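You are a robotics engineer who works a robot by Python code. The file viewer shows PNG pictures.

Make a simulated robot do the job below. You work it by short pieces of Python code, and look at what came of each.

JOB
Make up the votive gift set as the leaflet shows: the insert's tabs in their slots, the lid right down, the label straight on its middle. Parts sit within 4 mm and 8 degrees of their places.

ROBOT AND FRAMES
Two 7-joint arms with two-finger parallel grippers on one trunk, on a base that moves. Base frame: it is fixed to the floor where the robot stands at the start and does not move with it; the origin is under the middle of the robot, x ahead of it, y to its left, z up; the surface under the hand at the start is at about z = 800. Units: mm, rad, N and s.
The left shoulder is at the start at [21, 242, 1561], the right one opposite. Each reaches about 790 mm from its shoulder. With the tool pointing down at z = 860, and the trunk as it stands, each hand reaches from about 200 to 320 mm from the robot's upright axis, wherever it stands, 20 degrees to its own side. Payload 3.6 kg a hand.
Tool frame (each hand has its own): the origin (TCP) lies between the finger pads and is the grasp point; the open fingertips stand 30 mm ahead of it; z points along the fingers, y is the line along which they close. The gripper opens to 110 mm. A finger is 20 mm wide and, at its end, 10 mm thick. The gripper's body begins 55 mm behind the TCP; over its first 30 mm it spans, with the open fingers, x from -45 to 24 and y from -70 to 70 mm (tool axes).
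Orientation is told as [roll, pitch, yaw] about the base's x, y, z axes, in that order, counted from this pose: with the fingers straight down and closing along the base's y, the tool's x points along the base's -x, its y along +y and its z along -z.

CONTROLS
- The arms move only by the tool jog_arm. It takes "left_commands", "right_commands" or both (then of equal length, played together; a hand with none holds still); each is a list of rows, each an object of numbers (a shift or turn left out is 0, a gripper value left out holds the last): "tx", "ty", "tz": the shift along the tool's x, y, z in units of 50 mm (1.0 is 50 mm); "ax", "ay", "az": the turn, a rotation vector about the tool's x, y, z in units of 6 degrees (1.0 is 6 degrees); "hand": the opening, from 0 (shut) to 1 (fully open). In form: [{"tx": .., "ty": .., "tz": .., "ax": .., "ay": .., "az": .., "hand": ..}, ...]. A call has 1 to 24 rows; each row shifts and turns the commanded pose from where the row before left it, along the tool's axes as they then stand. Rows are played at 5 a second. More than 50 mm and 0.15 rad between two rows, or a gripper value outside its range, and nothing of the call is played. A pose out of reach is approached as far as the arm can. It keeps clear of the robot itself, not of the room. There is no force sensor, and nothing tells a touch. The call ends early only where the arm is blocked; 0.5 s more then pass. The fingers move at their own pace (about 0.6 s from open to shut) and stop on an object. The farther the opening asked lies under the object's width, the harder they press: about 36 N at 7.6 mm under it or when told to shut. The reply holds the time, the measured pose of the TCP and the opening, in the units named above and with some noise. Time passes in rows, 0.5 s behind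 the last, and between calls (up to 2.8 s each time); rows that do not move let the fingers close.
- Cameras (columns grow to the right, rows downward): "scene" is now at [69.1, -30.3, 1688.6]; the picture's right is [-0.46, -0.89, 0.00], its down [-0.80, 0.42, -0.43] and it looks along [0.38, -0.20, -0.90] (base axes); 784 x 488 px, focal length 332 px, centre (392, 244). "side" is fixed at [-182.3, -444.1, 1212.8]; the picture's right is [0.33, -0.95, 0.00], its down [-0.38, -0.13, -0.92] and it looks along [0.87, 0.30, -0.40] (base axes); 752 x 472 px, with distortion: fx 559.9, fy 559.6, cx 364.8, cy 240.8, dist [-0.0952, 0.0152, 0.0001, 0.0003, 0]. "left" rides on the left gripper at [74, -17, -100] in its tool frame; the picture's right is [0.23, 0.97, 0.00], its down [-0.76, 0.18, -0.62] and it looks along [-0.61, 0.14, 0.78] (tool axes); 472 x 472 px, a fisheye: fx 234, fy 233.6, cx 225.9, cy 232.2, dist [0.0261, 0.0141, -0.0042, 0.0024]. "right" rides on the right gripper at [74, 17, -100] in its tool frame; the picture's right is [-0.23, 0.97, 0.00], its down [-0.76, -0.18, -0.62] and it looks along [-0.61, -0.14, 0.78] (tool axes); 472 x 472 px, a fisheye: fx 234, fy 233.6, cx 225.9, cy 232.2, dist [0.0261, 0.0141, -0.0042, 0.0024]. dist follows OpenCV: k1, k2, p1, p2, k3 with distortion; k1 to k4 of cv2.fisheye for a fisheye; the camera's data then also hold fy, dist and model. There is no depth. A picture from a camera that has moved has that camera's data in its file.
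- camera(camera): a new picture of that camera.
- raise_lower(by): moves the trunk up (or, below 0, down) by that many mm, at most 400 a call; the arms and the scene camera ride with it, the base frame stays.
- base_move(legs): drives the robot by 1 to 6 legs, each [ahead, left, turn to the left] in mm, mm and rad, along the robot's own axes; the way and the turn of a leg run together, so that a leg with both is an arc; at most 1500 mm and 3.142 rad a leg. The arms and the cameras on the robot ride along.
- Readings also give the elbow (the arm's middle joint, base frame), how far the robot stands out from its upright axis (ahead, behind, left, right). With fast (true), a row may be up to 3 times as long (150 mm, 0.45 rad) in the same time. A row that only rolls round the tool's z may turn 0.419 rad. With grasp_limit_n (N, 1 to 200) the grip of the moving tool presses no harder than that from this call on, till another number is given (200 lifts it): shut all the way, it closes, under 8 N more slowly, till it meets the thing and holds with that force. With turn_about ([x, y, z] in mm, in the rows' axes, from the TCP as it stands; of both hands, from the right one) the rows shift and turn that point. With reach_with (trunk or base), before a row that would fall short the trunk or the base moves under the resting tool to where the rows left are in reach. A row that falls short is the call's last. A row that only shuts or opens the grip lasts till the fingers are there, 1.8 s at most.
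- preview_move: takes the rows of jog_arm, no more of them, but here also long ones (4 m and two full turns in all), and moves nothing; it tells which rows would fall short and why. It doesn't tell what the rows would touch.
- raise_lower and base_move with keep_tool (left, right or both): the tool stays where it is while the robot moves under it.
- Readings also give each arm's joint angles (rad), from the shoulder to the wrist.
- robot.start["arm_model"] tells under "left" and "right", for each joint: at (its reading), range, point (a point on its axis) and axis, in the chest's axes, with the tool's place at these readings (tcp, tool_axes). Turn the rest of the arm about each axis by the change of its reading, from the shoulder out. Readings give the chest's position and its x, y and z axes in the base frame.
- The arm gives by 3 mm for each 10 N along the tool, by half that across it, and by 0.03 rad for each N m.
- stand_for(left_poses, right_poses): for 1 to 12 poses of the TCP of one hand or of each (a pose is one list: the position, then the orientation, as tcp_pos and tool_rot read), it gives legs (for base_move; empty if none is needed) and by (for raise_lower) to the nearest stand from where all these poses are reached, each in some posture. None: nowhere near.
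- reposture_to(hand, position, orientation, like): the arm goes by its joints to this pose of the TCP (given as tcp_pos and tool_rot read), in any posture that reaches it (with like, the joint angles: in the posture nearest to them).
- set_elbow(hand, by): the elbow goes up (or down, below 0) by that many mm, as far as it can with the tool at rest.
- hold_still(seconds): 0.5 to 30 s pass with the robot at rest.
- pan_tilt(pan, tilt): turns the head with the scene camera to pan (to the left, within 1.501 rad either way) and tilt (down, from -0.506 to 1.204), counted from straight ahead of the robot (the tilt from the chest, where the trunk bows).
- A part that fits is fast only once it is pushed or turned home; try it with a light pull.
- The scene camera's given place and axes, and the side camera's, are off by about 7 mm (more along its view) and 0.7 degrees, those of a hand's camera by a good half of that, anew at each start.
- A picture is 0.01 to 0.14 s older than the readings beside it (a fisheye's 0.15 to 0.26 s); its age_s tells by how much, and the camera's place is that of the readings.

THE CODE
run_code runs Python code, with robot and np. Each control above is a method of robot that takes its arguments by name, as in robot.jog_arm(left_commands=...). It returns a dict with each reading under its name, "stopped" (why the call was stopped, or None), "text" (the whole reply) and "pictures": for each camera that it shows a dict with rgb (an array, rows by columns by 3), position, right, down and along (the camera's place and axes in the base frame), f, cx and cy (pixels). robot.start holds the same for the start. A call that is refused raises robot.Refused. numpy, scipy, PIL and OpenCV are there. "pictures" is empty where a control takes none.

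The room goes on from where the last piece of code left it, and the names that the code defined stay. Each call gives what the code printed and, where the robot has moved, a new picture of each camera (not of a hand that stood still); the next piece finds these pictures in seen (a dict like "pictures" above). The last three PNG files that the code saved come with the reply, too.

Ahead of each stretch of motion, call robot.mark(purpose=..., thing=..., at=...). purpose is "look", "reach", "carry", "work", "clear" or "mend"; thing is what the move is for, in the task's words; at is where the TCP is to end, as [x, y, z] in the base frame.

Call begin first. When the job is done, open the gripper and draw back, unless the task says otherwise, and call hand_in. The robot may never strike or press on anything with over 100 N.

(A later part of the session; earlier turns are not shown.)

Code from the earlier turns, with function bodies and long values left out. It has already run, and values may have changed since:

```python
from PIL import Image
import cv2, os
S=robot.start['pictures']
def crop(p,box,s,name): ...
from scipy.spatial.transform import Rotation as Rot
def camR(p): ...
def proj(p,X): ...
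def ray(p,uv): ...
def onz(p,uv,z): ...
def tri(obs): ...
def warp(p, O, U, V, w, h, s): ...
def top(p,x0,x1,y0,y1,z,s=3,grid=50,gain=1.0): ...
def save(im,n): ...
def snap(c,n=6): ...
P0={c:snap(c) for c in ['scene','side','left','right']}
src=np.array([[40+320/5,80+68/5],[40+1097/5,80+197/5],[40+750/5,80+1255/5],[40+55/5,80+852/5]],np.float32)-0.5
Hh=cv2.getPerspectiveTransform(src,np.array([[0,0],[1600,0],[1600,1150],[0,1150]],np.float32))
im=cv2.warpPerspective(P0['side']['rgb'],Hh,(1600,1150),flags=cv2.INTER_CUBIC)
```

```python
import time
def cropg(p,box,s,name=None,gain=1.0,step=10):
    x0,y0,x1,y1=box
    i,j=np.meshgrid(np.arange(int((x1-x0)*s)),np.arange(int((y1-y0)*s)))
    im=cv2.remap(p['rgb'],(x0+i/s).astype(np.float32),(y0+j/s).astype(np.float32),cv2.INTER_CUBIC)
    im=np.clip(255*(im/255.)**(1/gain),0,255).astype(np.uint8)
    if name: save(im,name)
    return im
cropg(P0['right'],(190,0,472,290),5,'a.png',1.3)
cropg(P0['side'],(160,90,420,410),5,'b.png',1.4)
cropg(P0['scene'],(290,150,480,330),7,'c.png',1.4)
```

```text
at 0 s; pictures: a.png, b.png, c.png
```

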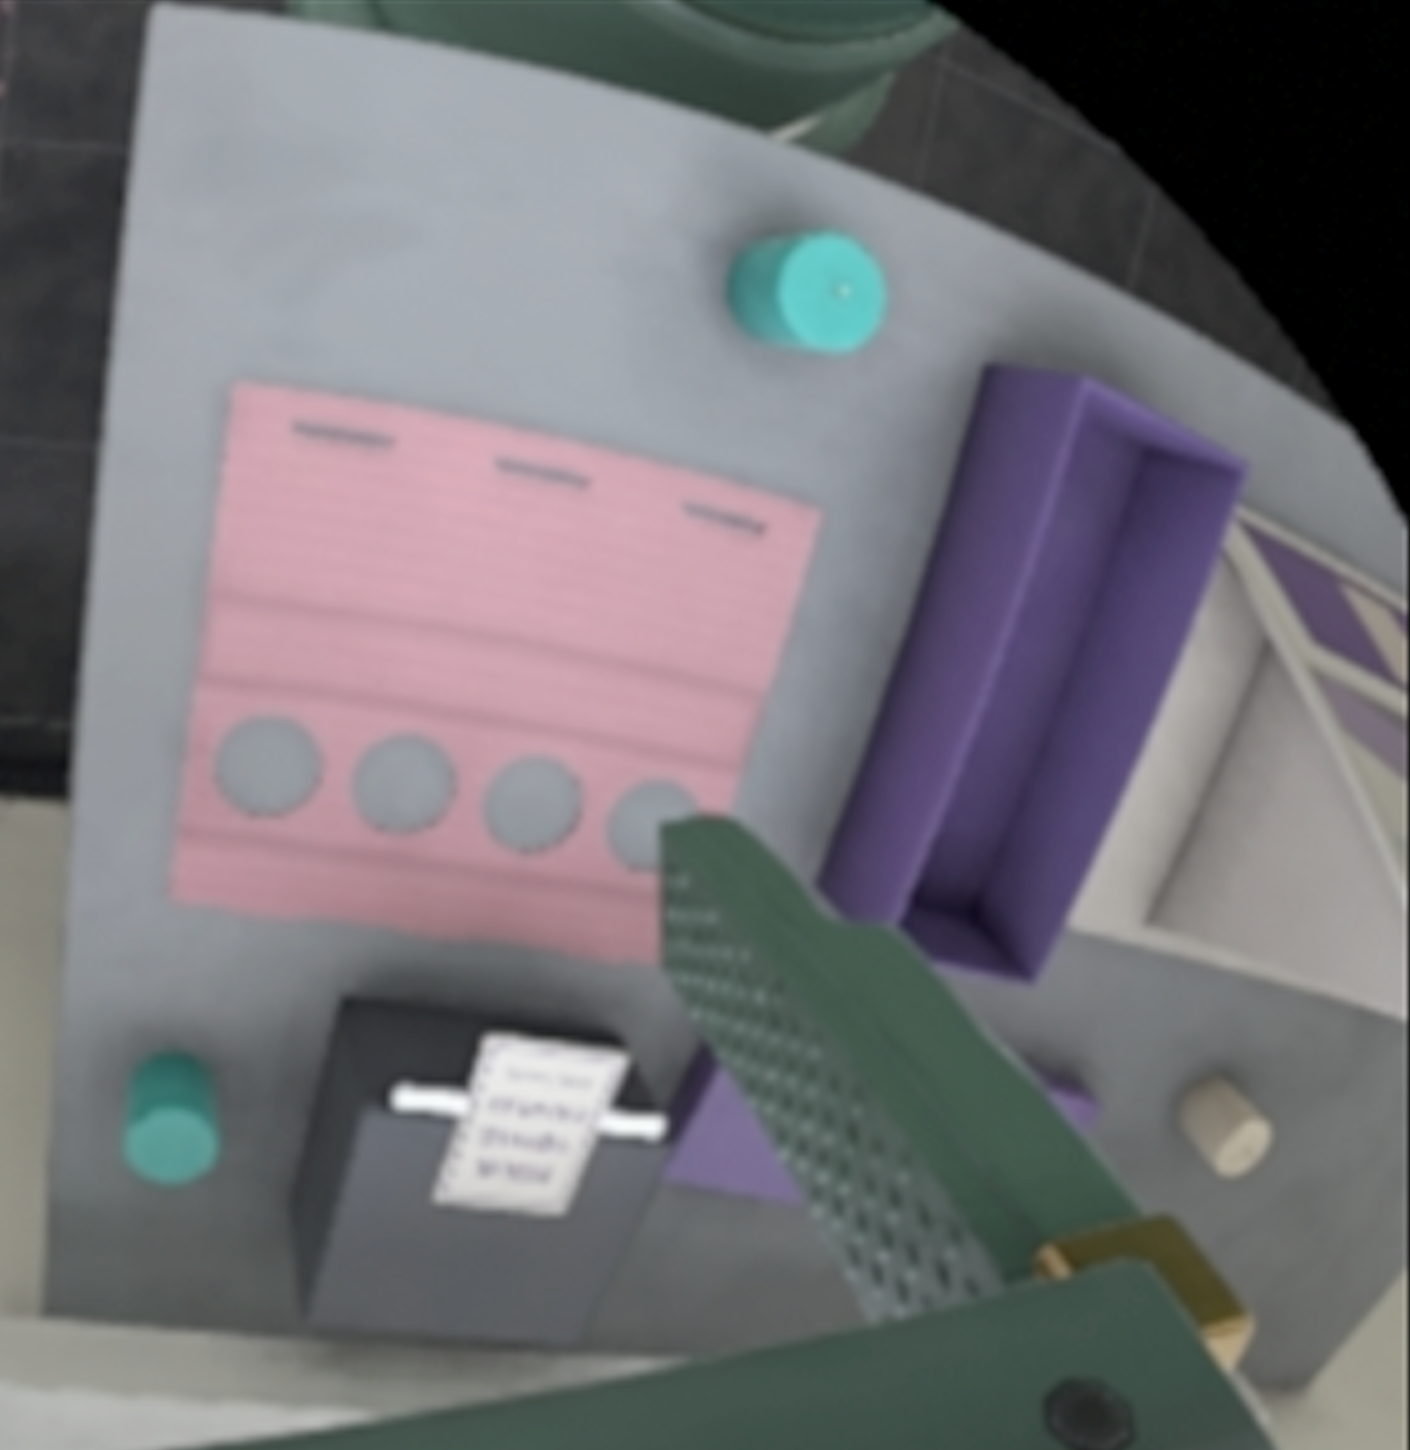

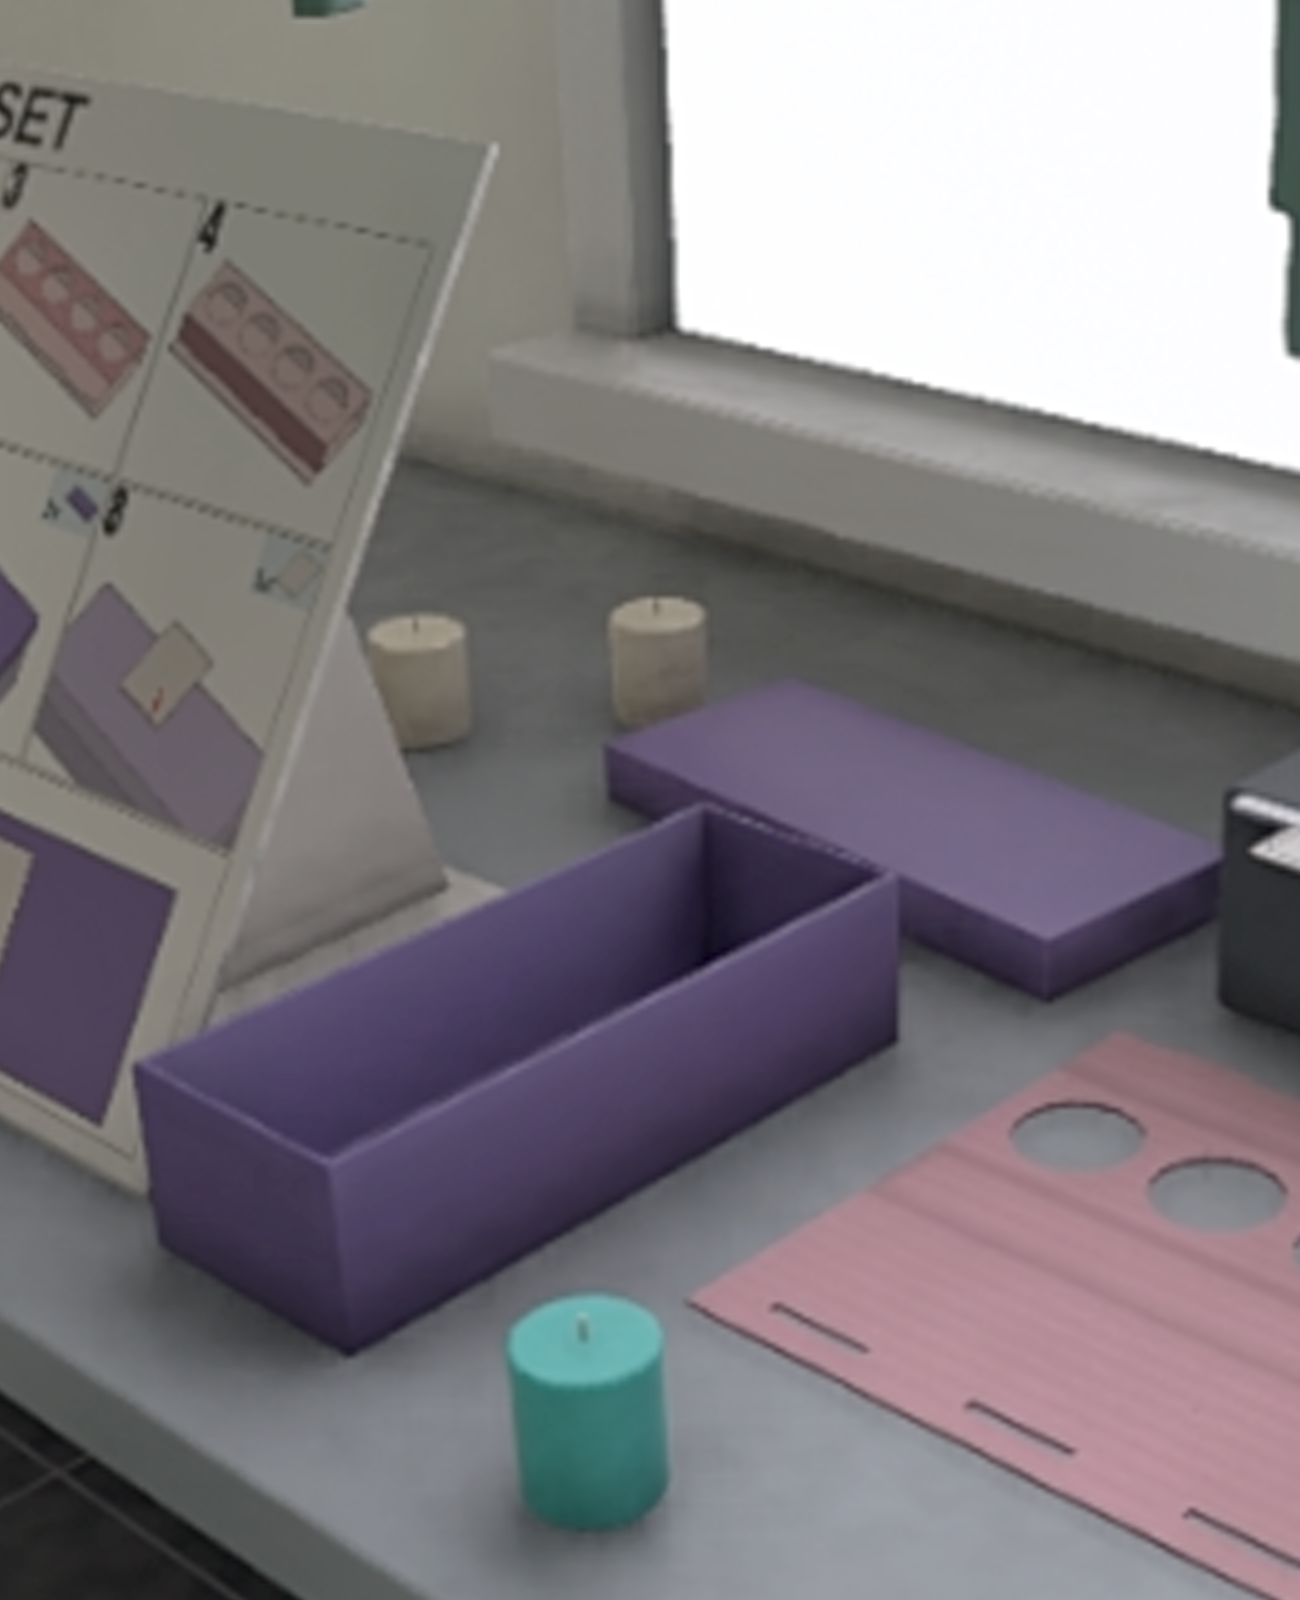

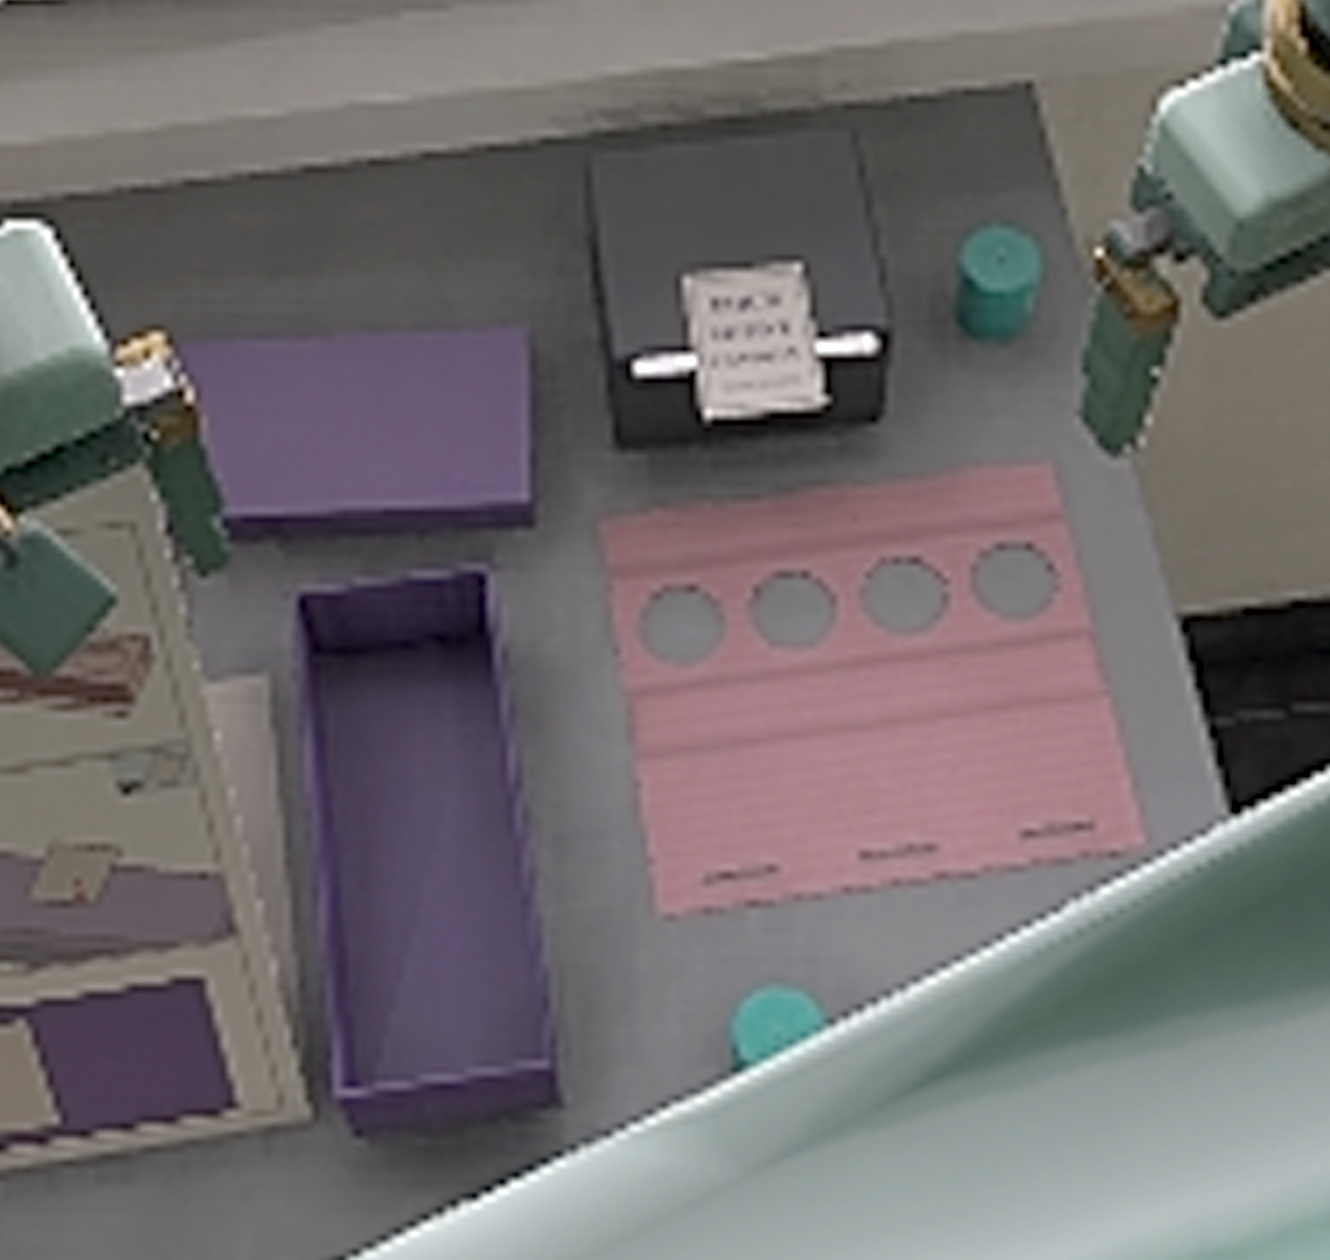

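```python
from scipy.optimize import least_squares
OBS=[]  # (picture key, point name, uv)
PICS={c+'0':dict(P0[c],cam=c) for c in P0}
def addobs(key,org,s,d,pil=False):
    for n,(i,j) in d.items():
        uv=np.array([org[0]+i/s,org[1]+j/s]) if not pil else np.array([org[0]+(i+.5)/s-.5,org[1]+(j+.5)/s-.5])
        OBS.append((key,n,uv))
addobs('right0',(190,0),5,dict(iNR=(233,381),iNL=(823,512),iFR=(168,900),h4=(268,766),h3=(404,784),h2=(532,805),s3=(343,435),s2=(543,473),s1=(724,518),
 bNR=(1083,374),bNL=(1249,464),bFL=(1034,983),b0NR=(985,366),b0FR=(817,885),lNR=(484,1033),lNL=(631,1048),lFR=(433,1202),lFL=(566,1215),d0NR=(343,996),
 tN=(832,293),tF=(171,1145),cA=(1243,1148),TFR=(43,1315),LFR=(665,1183),LNL=(1102,1106)))
addobs('side0',(160,90),5,dict(bNL=(135,1064),bNR=(331,1164),bFR=(897,873),bFL=(700,803),b0NL=(160,1245),b0NR=(350,1356),b0FR=(897,1042),LNL=(606,745),LNR=(1048,938),
 iNL=(688,1300),iFL=(1122,1031),tN=(586,1341),cA=(418,633),leafTR=(495,147)))
addobs('side0',(280,215),5,dict(iNR=(749,1012),iFR=(1129,643),h1=(480,513),h2=(620,572),h3=(768,633),h4=(929,699),s1=(222,706),s2=(422,805),s3=(647,915),
 lNL=(652,231),lNR=(806,282),lFR=(938,196),lFL=(790,148),d0NR=(952,503),d0NL=(622,378),tF=(1241,380)),pil=True)
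addobs('scene0',(290,150),7,dict(iNL=(661,917),iNR=(1146,845),iFR=(1052,464),iFL=(600,523),h1=(682,624),h2=(793,609),h3=(905,595),h4=(1014,580),s1=(741,874),s2=(899,851),s3=(1058,829),
 bNL=(334,1094),bNR=(553,1063),bFR=(486,568),bFL=(297,596),b0NR=(562,1104),b0NL=(350,1136),LNR=(533,500),LFR=(527,325),lNL=(703,420),lNR=(829,408),lFR=(804,261),lFL=(681,271),
 d0NL=(617,447),d0NR=(882,420),tF=(1000,260),tN=(777,1030),TFR=(1031,83)))
addobs('left0',(0,0),6,dict(iNR=(325,194),iNL=(837,412),iFL=(629,909),iFR=(192,692),h4=(278,578),h3=(382,626),h2=(491,678),h1=(607,735),s3=(390,259),s2=(548,326),s1=(720,403),
 bNR=(1055,254),bFR=(735,917),bFL=(960,1029),lNR=(284,866),lNL=(408,932),lFL=(368,1110),lFR=(252,1047),LNR=(678,971),tN=(785,145),tF=(118,930),d0NR=(320,843),d0NL=(570,972),leafTR=(876,1386),TFR=(90,1128)),pil=True)
CAMS=['scene','side','left','right']
CAL={c:np.zeros(6) for c in CAMS}
def corr(p,c=None,cal=None):
    c=c or p['cam']; k=(CAL[c] if cal is None else cal); R=camR(p)
    U_,_,Vt=np.linalg.svd(R); R=U_@Vt
    q=dict(p); q['position']=np.array(p['position'])+R.T@k[:3]
    R2=Rot.from_rotvec(k[3:]).as_matrix().T@R
    q['right'],q['down'],q['along']=R2; return q
def bundle(extra=None):
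    global PT
    names=sorted({n for _,n,_ in OBS if sum(1 for o in OBS if o[1]==n)>1})
    X0=[tri([(corr(PICS[k]),uv) for k,m,uv in OBS if m==n])[0] for n in names]
    x0=np.concatenate([np.concatenate([CAL[c] for c in CAMS]),np.ravel(X0)])
    by={k:[(names.index(n),uv) for kk,n,uv in OBS if kk==k and n in names] for k in PICS}
    def f(x):
        X=x[24:].reshape(-1,3); r=[]
        for k,l in by.items():
            if not l: continue
            ci=CAMS.index(PICS[k]['cam']); q=corr(PICS[k],cal=x[6*ci:6*ci+6])
            r.append(((proj(q,X[[i for i,_ in l]])-np.array([u for _,u in l]))/0.35).ravel())
        for ci,c in enumerate(CAMS):
            sp,sa=(5,0.008) if ci<2 else (2.5,0.0045)
            r.append(x[6*ci:6*ci+3]/sp); r.append(x[6*ci+3:6*ci+6]/sa)
        D=dict(zip(names,X))
        zs=np.array([D[n][2] for n in names if n[0] in 'ihs' and len(n)<=3]); r.append((zs-zs.mean())/0.2)
        if extra: r.append(np.array(extra(D)))
        return np.concatenate(r)
    s=least_squares(f,x0,loss='soft_l1',x_scale='jac')
    for ci,c in enumerate(CAMS): CAL[c]=s.x[6*ci:6*ci+6]
    PT=dict(zip(names,s.x[24:].reshape(-1,3)))
    print('rms',np.sqrt(np.mean(s.fun**2)))
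    for c in CAMS: print(c,CAL[c][:3].round(1),np.degrees(CAL[c][3:]).round(2))
bundle()
TH=np.radians(-19.0)
U=np.array([np.cos(TH),np.sin(TH),0]); V=np.array([-np.sin(TH),np.cos(TH),0]); Z=np.array([0,0,1.])
RT=np.array([U,V,Z]).T
def toT(X): return np.asarray(X)@RT
def frT(X): return np.asarray(X,float)@RT.T
np.set_printoptions(suppress=True,precision=3,linewidth=150)
for n in PT: print(n,PT[n].round(1),toT(PT[n]).round(1))
```

```text
rms 0.8649270060259853
scene [ 1.6 -0.   2.5] [0.15 0.61 0.52]
side [-1.2 -5.4 -0.9] [-0.   -0.31 -0.17]
left [ 3.1 -1.1 -2.2] [-0.08 -0.18 -0.2 ]
right [-0.9  1.3  6.7] [ 0.01 -0.1   0.1 ]
LFR [ 610.8 -236.2  834.9] [654.5 -24.5 834.9]
LNL [624.5  -2.8 828.9] [591.4 200.7 828.9]
LNR [ 532.5 -199.1  830.5] [568.3 -14.9 830.5]
TFR [ 651.6 -521.8  806.4] [ 786.  -281.2  806.4]
b0FR [ 497.2 -163.5  806.9] [523.3   7.2 806.9]
b0NL [329.1 -19.8 806.4] [317.6  88.4 806.4]
b0NR [302.5 -95.2 807.5] [317.    8.4 807.5]
bFL [520.  -91.3 864.4] [521.4  83.  864.4]
bFR [ 496.4 -164.3  863.1] [522.9   6.3 863.1]
bNL [328.2 -21.5 862.6] [317.3  86.5 862.6]
bNR [302.1 -96.5 863.3] [317.    7.1 863.3]
cA [656.5  90.6 847.8] [591.2 299.4 847.8]
d0NL [ 548.4 -249.4  810.2] [599.7 -57.2 810.2]
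d0NR [ 508.9 -357.3  809.3] [ 597.5 -172.1  809.3]
h1 [ 460.3 -233.2  809.3] [511.2 -70.7 809.3]
h2 [ 444.3 -278.4  809.3] [ 510.8 -118.5  809.3]
h3 [ 428.3 -322.9  809.3] [ 510.1 -165.9  809.3]
h4 [ 412.4 -367.9  809.2] [ 509.7 -213.6  809.2]
iFL [ 521.5 -226.   809.3] [566.7 -43.9 809.3]
iFR [ 454.3 -412.9  809.2] [ 564.  -242.5  809.2]
iNL [ 351.2 -164.6  809.3] [385.7 -41.3 809.3]
iNR [ 284.4 -352.1  809.2] [ 383.6 -240.3  809.2]
lFL [ 571.8 -292.3  883.4] [635.8 -90.2 883.4]
lFR [ 554.4 -339.9  882.5] [ 634.9 -140.9  882.5]
lNL [ 505.7 -267.6  881.8] [565.3 -88.4 881.8]
lNR [ 488.5 -315.6  881.4] [ 564.7 -139.3  881.4]
leafTR [ 483.6  -57.2 1070.4] [ 475.9  103.3 1070.4]
s1 [ 351.  -201.5  809.3] [397.4 -76.2 809.3]
s2 [ 329.4 -262.1  809.3] [ 396.8 -140.6  809.3]
s3 [ 307.6 -323.1  809.3] [ 396.  -205.4  809.3]
tF [ 534.3 -430.5  848.6] [ 645.4 -233.1  848.6]
tN [ 278.  -176.6  847.9] [320.3 -76.4 847.9]
at 0 s; pictures: none, as the robot has not moved
```

```python
AM=robot.start['arm_model']
R0=np.diag([-1.,1,-1])
def rpy2R(r): return Rot.from_euler('xyz',r).as_matrix()@R0
def R2rpy(R): return Rot.from_matrix(R@R0.T).as_euler('xyz')
def toolR(zT,xT):
    z=frT(zT); z/=np.linalg.norm(z); x=frT(xT); x=x-z*(x@z); x/=np.linalg.norm(x); return np.array([x,np.cross(z,x),z]).T
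def rod(a,t):
    K=np.array([[0,-a[2],a[1]],[a[2],0,-a[0]],[-a[1],a[0],0]]); return np.eye(3)+np.sin(t)*K+(1-np.cos(t))*K@K
MOD={h:dict(at=np.array(AM[h]['at']),rng=np.array(AM[h]['range']),pt=np.array(AM[h]['point']),ax=np.array([np.array(a)/np.linalg.norm(a) for a in AM[h]['axis']]),tcp=np.array(AM[h]['tcp']),R=np.array(AM[h]['tool_axes']).T) for h in ['left','right']}
def fk(h,q,ch):
    m=MOD[h]; R=ch[1].copy(); t=ch[0].copy(); pts=[];axs=[]
    for i in range(7):
        p=R@m['pt'][i]+t; a=R@m['ax'][i]; pts.append(p); axs.append(a)
        Q=rod(a,q[i]-m['at'][i]); R=Q@R; t=Q@(t-p)+p
    return R@m['tcp']+t,R@m['R'],np.array(pts),np.array(axs)
def ik(h,p,R,q0,ch,it=60):
    q=np.array(q0,float); m=MOD[h]
    for k in range(it):
        P,Rr,pts,axs=fk(h,q,ch)
        e=np.concatenate([(p-P)/300,Rot.from_matrix(R@Rr.T).as_rotvec()])
        if np.linalg.norm(e)<3e-4: break
        J=np.vstack([np.cross(axs,P-pts).T/300,axs.T])
        dq=J.T@np.linalg.solve(J@J.T+1e-3*np.eye(6),e)
        dq*=min(1,0.4/np.abs(dq).max()); q=np.clip(q+dq,m['rng'][:,0]+.02,m['rng'][:,1]-.02)
    return q,np.linalg.norm(e)*300
def chest(r): return (np.array(r['chest position'],float),np.array(r['chest axes'],float).T)
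LAST=robot.start
for h in MOD: print(fk(h,LAST[h+'_joint angles'],chest(LAST))[:2])
def pose(pT,R): return list(np.round(frT(pT),1))+list(np.round(R2rpy(R),4))
def Rfold(a): # wall direction angle a from +u toward +z ; camera opposite to wall direction
    return toolR([0,1,0],[-np.cos(a),0,-np.sin(a)])
rp=[pose([552,-315,805],Rfold(0)),pose([450,-315,905],Rfold(2.1)),pose([397,-315,820],Rfold(4.71))]
lp=[pose([394,-205,836],toolR([1,0,-1],[-1,0,-1])),pose([381,-205,835],toolR([0,0,-1],[-1,0,0]))]
print(robot.stand_for(left_poses=lp,right_poses=rp))
c=lambda k:corr(PICS[k])
print('table NR',toT(onz(c('right0'),(190+153/5,3/5),807)))
print('cB',toT(onz(c('side0'),(160+658/5,90+615/5),848)))
print('leaf TL',toT(tri([(c('side0'),(40+320/5-.5,80+68/5-.5)),(c('scene0'),(95+50/4-.5,160+320/4-.5))])[0]))
print('leaf BR',toT(onz(c('scene0'),(290+314/7,150+1120/7),807)))
cropg(P0['side'],(400,0,600,190),6,'a.png',1.6)
cropg(P0['side'],(110,0,260,110),8,'b.png',1.6)
```

```text
(array([ 411.485,    2.965, 1141.92 ]), array([[-1.   ,  0.001, -0.   ],
       [ 0.001,  1.   ,  0.001],
       [ 0.   ,  0.001, -1.   ]]))
(array([ 343.97 , -383.419, 1098.105]), array([[-1.   , -0.001, -0.001],
       [-0.001,  1.   ,  0.   ],
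       [ 0.001,  0.   , -1.   ]]))
{'stopped': None, 'text': 'legs: [[-75.0, -150.0, 0.0]]\nby: -500.0', 'legs': [[-75.0, -150.0, 0.0]], 'by': -500.0, 'pictures': {}}
table NR [ 267.94  -275.968  807.   ]
cB [659.942 242.606 848.   ]
leaf TL [ 470.446  517.606 1072.354]
leaf BR [325.52  101.464 807.   ]
at 0 s; pictures: scene, side, a.png, b.png
```

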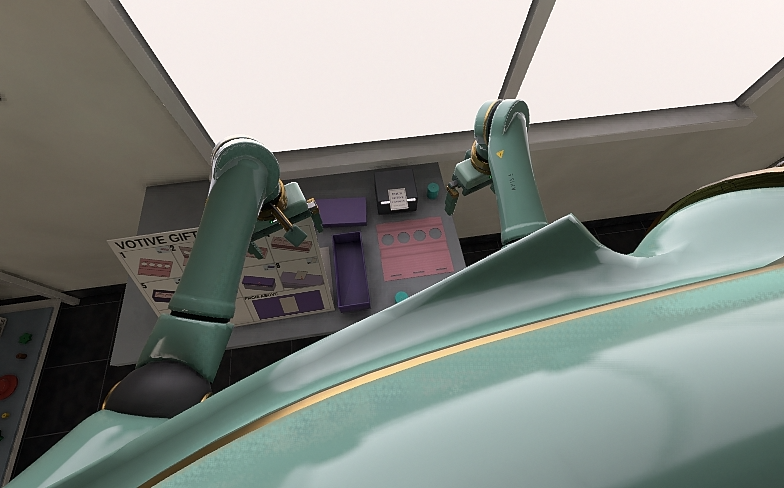

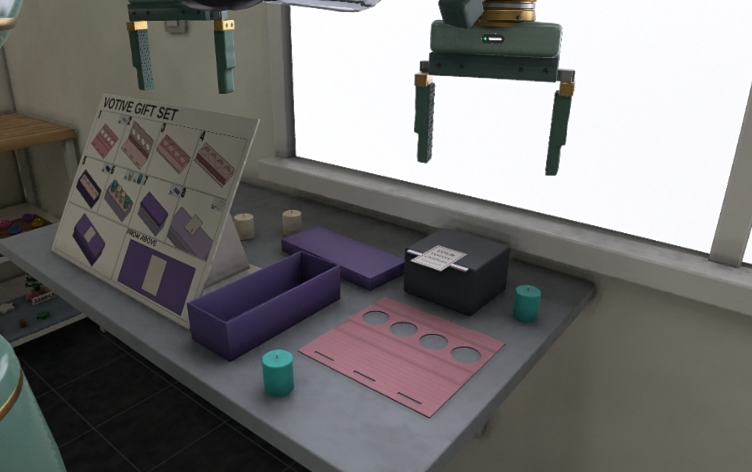

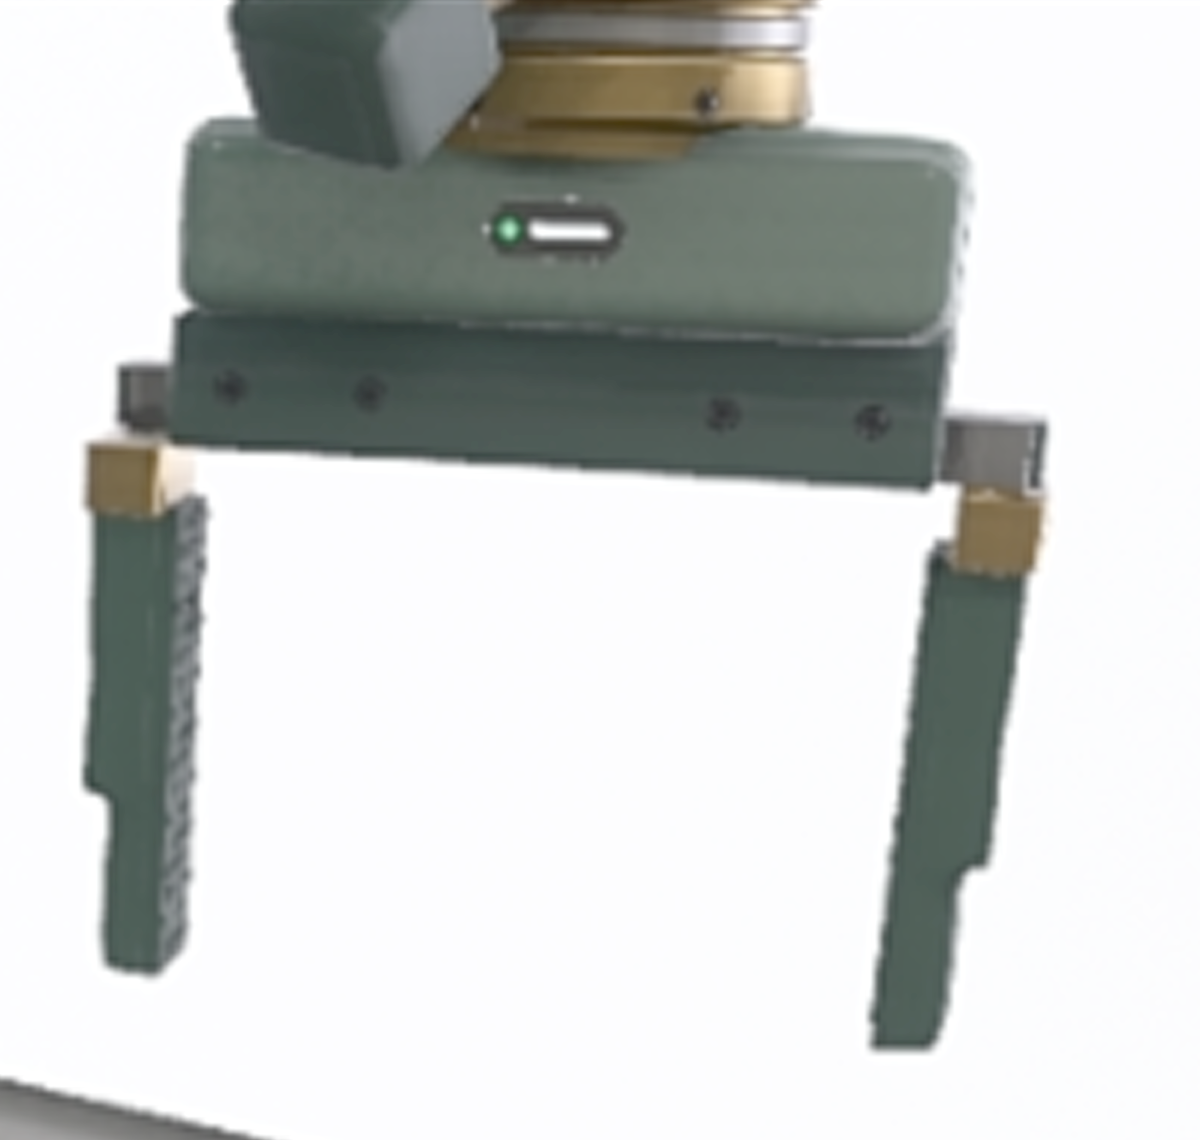

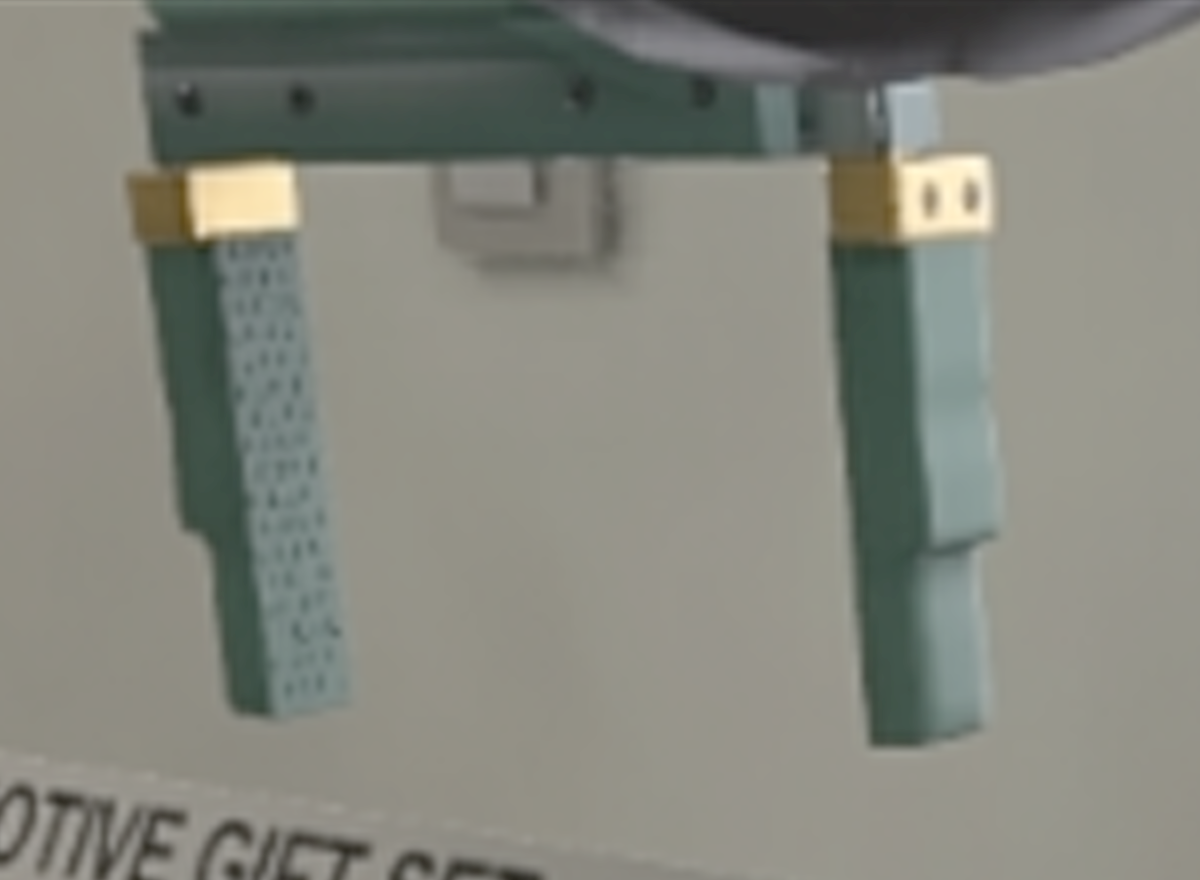

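```python
def mkchest(x,y,hd,z): return (np.array([x,y,z],float),Rot.from_euler('z',hd).as_matrix())
C1,W1,DK,W2=460,28,60,26
def chain(f1,f2,f3,g=13):
    a1,a2,a3=np.radians([f1,f1+f2,f1+f2+f3])
    u=C1+W1*np.cos(a1)+DK*np.cos(a2)+g*np.cos(a3); z=805+W1*np.sin(a1)+DK*np.sin(a2)+g*np.sin(a3)
    return frT([u,-315,z]),Rfold(a3)
keys=np.array([(0,0,0),(10,20,5),(95,25,5),(80,55,45),(72,85,65),(80,92,88),(90,90,90)],float)
fp=np.vstack([np.linspace(keys[i],keys[i+1],6)[:-1] for i in range(len(keys)-1)]+[keys[-1:]])
rng=np.random.default_rng(0)
def sols(h,p,R,ch,n=40):
    out=[]
    for i in range(n):
        m=MOD[h]; q0=rng.uniform(m['rng'][:,0],m['rng'][:,1]); q0[:4]=np.array([.5,.5,0,1.3])+rng.normal(0,.5,4)
        q,e=ik(h,p,R,q0,ch)
        if e<0.5: out.append(q)
    return out
for st in [(-75,-200,0,1100),(-60,-230,0.1,1100)]:
    ch=mkchest(*st); print(st,toT(ch[0]))
    ss=sols('right',*chain(0,0,0),ch,24)
    for q in sorted(ss,key=lambda q:(np.sign(q[5]),q[2])):
        qq=q.copy(); ok=len(fp)
        for i,f in enumerate(fp):
            qn,e=ik('right',*chain(*f),qq,ch)
            if e>1 or np.abs(qn-qq).max()>0.8: ok=i;break
            qq=qn
        print(q.round(2),toT(fk('right',q,ch)[2][3]).round(0),ok,qq.round(2))
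```

```text
(-75, -200, 0, 1100) [  -5.8   -213.521 1100.   ]
[ 0.97  0.86 -1.59  0.96 -2.52 -1.43 -0.26] [ 337. -581.  972.] 13 [ 0.42  1.32 -0.99  1.92 -2.84 -0.86 -2.98]
[ 0.77  0.84 -1.17  0.96 -2.84 -1.42 -0.1 ] [ 319. -583.  944.] 13 [ 0.42  1.32 -0.99  1.92 -2.84 -0.86 -2.98]
[ 0.5   0.63 -0.4   0.96  2.84 -1.58  0.25] [ 288. -554.  887.] 25 [ 0.15 -0.17  0.76  1.81  2.63 -2.73 -2.98]
[ 0.5   0.63 -0.4   0.96  2.84 -1.58  0.25] [ 288. -554.  886.] 25 [ 0.15 -0.17  0.76  1.81  2.63 -2.73 -2.98]
[ 0.46  0.53 -0.16  0.96  2.66 -1.7   0.38] [ 280. -533.  870.] 25 [ 0.15 -0.17  0.76  1.81  2.63 -2.73 -2.98]
[ 0.46  0.52 -0.13  0.96  2.64 -1.72  0.39] [ 280. -530.  868.] 25 [ 0.15 -0.18  0.77  1.81  2.65 -2.77 -2.95]
[ 0.46  0.45  0.    0.96  2.55 -1.81  0.46] [ 277. -515.  861.] 25 [ 0.17 -0.19  0.79  1.81  2.7  -2.84 -2.88]
[ 0.73 -0.    1.08  0.96  2.11 -2.84  1.08] [ 306. -388.  877.] 25 [ 0.17 -0.19  0.79  1.81  2.7  -2.84 -2.88]
[ 0.73 -0.    1.08  0.96  2.11 -2.84  1.08] [ 306. -388.  877.] 25 [ 0.17 -0.19  0.79  1.81  2.7  -2.84 -2.88]
[ 0.87  0.86 -1.39  0.96 -0.34  1.41  2.15] [ 329. -584.  959.] 31 [-0.11  0.95 -0.34  1.78 -0.79  1.03 -2.17]
[ 0.82  0.85 -1.28  0.96 -0.42  1.41  2.18] [ 324. -584.  952.] 31 [-0.15  0.87 -0.23  1.78 -0.94  1.09 -2.09]
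[ 0.75  0.83 -1.14  0.96 -0.54  1.42  2.24] [ 318. -583.  941.] 31 [-0.18  0.76 -0.12  1.78 -1.11  1.18 -2.01]
[ 0.64  0.78 -0.87  0.96 -0.76  1.45  2.33] [ 306. -578.  922.] 31 [-0.19  0.64 -0.01  1.78 -1.3   1.31 -1.96]
[ 0.62  0.77 -0.82  0.96 -0.81  1.46  2.35] [ 304. -576.  918.] 31 [-0.19  0.63  0.01  1.78 -1.32  1.32 -1.95]
[ 0.45  0.46 -0.02  0.96 -1.7   1.79  2.48] [ 277. -517.  862.] 31 [-0.17  0.44  0.16  1.78 -1.59  1.54 -1.93]
[ 0.5   0.25  0.41  0.96 -2.3   2.12  2.36] [ 278. -464.  850.] 31 [-0.15  0.34  0.25  1.78 -1.74  1.68 -1.94]
[ 0.59  0.11  0.73  0.96 -2.84  2.43  2.12] [ 288. -423.  857.] 31 [-0.11  0.23  0.33  1.78 -1.89  1.83 -1.97]
[0.72 0.   1.06 0.96 2.76 2.81 1.71] [ 305. -390.  876.] 3 [ 0.69 -0.01  0.99  1.05  2.84  2.82  1.55]
[ 0.73 -0.    1.08  0.96  2.72  2.83  1.68] [ 306. -389.  877.] 3 [ 0.7  -0.01  1.    1.05  2.81  2.84  1.53]
(-60, -230, 0.1, 1100) [  18.15  -237.003 1100.   ]
[ 0.57  1.01 -1.05  1.26 -2.84 -1.2  -0.26] [ 344. -630.  951.] 12 [-0.16  1.39 -0.48  2.08 -2.77 -0.74 -2.98]
[ 0.57  1.01 -1.05  1.26 -2.84 -1.2  -0.26] [ 344. -630.  951.] 12 [-0.16  1.39 -0.48  2.08 -2.77 -0.74 -2.98]
[ 0.21  0.65 -0.13  1.26  2.7  -1.46  0.29] [ 288. -584.  862.] 25 [ 0.04 -0.25  0.84  1.96  2.64 -2.72 -2.98]
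[ 0.21  0.64 -0.11  1.26  2.69 -1.47  0.31] [ 287. -581.  859.] 25 [ 0.04 -0.25  0.84  1.96  2.64 -2.72 -2.98]
[ 0.2   0.56  0.    1.26  2.6  -1.56  0.39] [ 281. -565.  848.] 25 [ 0.04 -0.25  0.84  1.96  2.64 -2.72 -2.98]
[ 0.22  0.44  0.18  1.26  2.47 -1.72  0.52] [ 274. -535.  833.] 25 [ 0.07 -0.27  0.87  1.96  2.73 -2.84 -2.88]
[ 0.22  0.41  0.22  1.26  2.45 -1.75  0.55] [ 273. -528.  830.] 25 [ 0.07 -0.27  0.87  1.96  2.73 -2.84 -2.88]
[ 0.29  0.23  0.48  1.26  2.32 -2.04  0.73] [ 273. -477.  820.] 25 [ 0.07 -0.27  0.87  1.96  2.73 -2.84 -2.88]
[ 0.35  0.13  0.63  1.26  2.27 -2.23  0.84] [ 278. -448.  820.] 25 [ 0.07 -0.27  0.87  1.96  2.73 -2.84 -2.88]
[ 0.67  1.04 -1.22  1.26 -0.25  1.21  2.15] [ 353. -629.  963.] 31 [-0.37  0.98 -0.2   1.94 -0.68  0.88 -2.24]
[ 0.64  1.03 -1.17  1.26 -0.28  1.2   2.17] [ 350. -630.  960.] 31 [-0.39  0.9  -0.12  1.94 -0.82  0.93 -2.15]
[ 0.44  0.96 -0.81  1.26 -0.55  1.22  2.33] [ 331. -627.  931.] 31 [-0.4   0.6   0.11  1.94 -1.29  1.2  -1.94]
[ 0.21  0.64 -0.11  1.26 -1.31  1.47  2.6 ] [ 287. -581.  859.] 31 [-0.36  0.43  0.23  1.94 -1.52  1.4  -1.9 ]
[ 0.2   0.53  0.04  1.26 -1.52  1.59  2.62] [ 279. -558.  844.] 31 [-0.35  0.4   0.25  1.94 -1.56  1.44 -1.9 ]
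[ 0.21  0.5   0.1   1.26 -1.6   1.64  2.62] [ 277. -550.  839.] 31 [-0.35  0.39  0.26  1.94 -1.57  1.45 -1.9 ]
[ 0.22  0.44  0.17  1.26 -1.71  1.71  2.62] [ 275. -537.  833.] 31 [-0.35  0.37  0.27  1.94 -1.6   1.48 -1.9 ]
[ 0.42  0.05  0.78  1.26 -2.75  2.43  2.24] [ 285. -420.  825.] 31 [-0.28  0.17  0.41  1.94 -1.86  1.75 -1.94]
at 0 s; pictures: none, as the robot has not moved
```

```python
save(top(corr(PICS['right0']),-500,800,-1500,100,0,0.8,100,2.0),'a.png')
def toolpts(r,h,pts): return np.array(r[h+'_tcp_pos'])+np.array(pts,float)@rpy2R(r[h+'_tool_rot']).T
ims=[]
for h in ['left','right']:
    row=[]
    for sy in [-1,1]:
        tp=toolpts(robot.start,h,[[10,sy*55,30],[-10,sy*55,30],[10,sy*65,30]])
        uv=proj(PICS[h+'0'],tp); uv2=proj(corr(PICS[h+'0']),tp)
        o=(uv[0]-[30,20]).round().astype(int); print(h,sy,o,uv.round(1).tolist())
        im=cropg(P0[h],(o[0],o[1],o[0]+60,o[1]+60),10,gain=1.8)
        for a in uv: cv2.circle(im,tuple(((a-o)*10).astype(int).tolist()),3,(255,0,0),-1)
        for a in uv2: cv2.circle(im,tuple(((a-o)*10).astype(int).tolist()),3,(255,255,0),-1)
        row.append(im)
    ims.append(np.hstack(row))
save(np.vstack(ims),'b.png')
```

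```text
left -1 [114 148] [[143.5, 168.3], [142.3, 195.7], [128.4, 165.9]]
left 1 [280 183] [[310.0, 203.0], [298.5, 226.0], [322.3, 206.2]]
right -1 [112 183] [[141.8, 202.6], [153.2, 225.7], [129.4, 205.8]]
right 1 [278 148] [[308.4, 168.4], [309.6, 195.9], [323.5, 166.1]]
at 0 s; pictures: a.png, b.png
```

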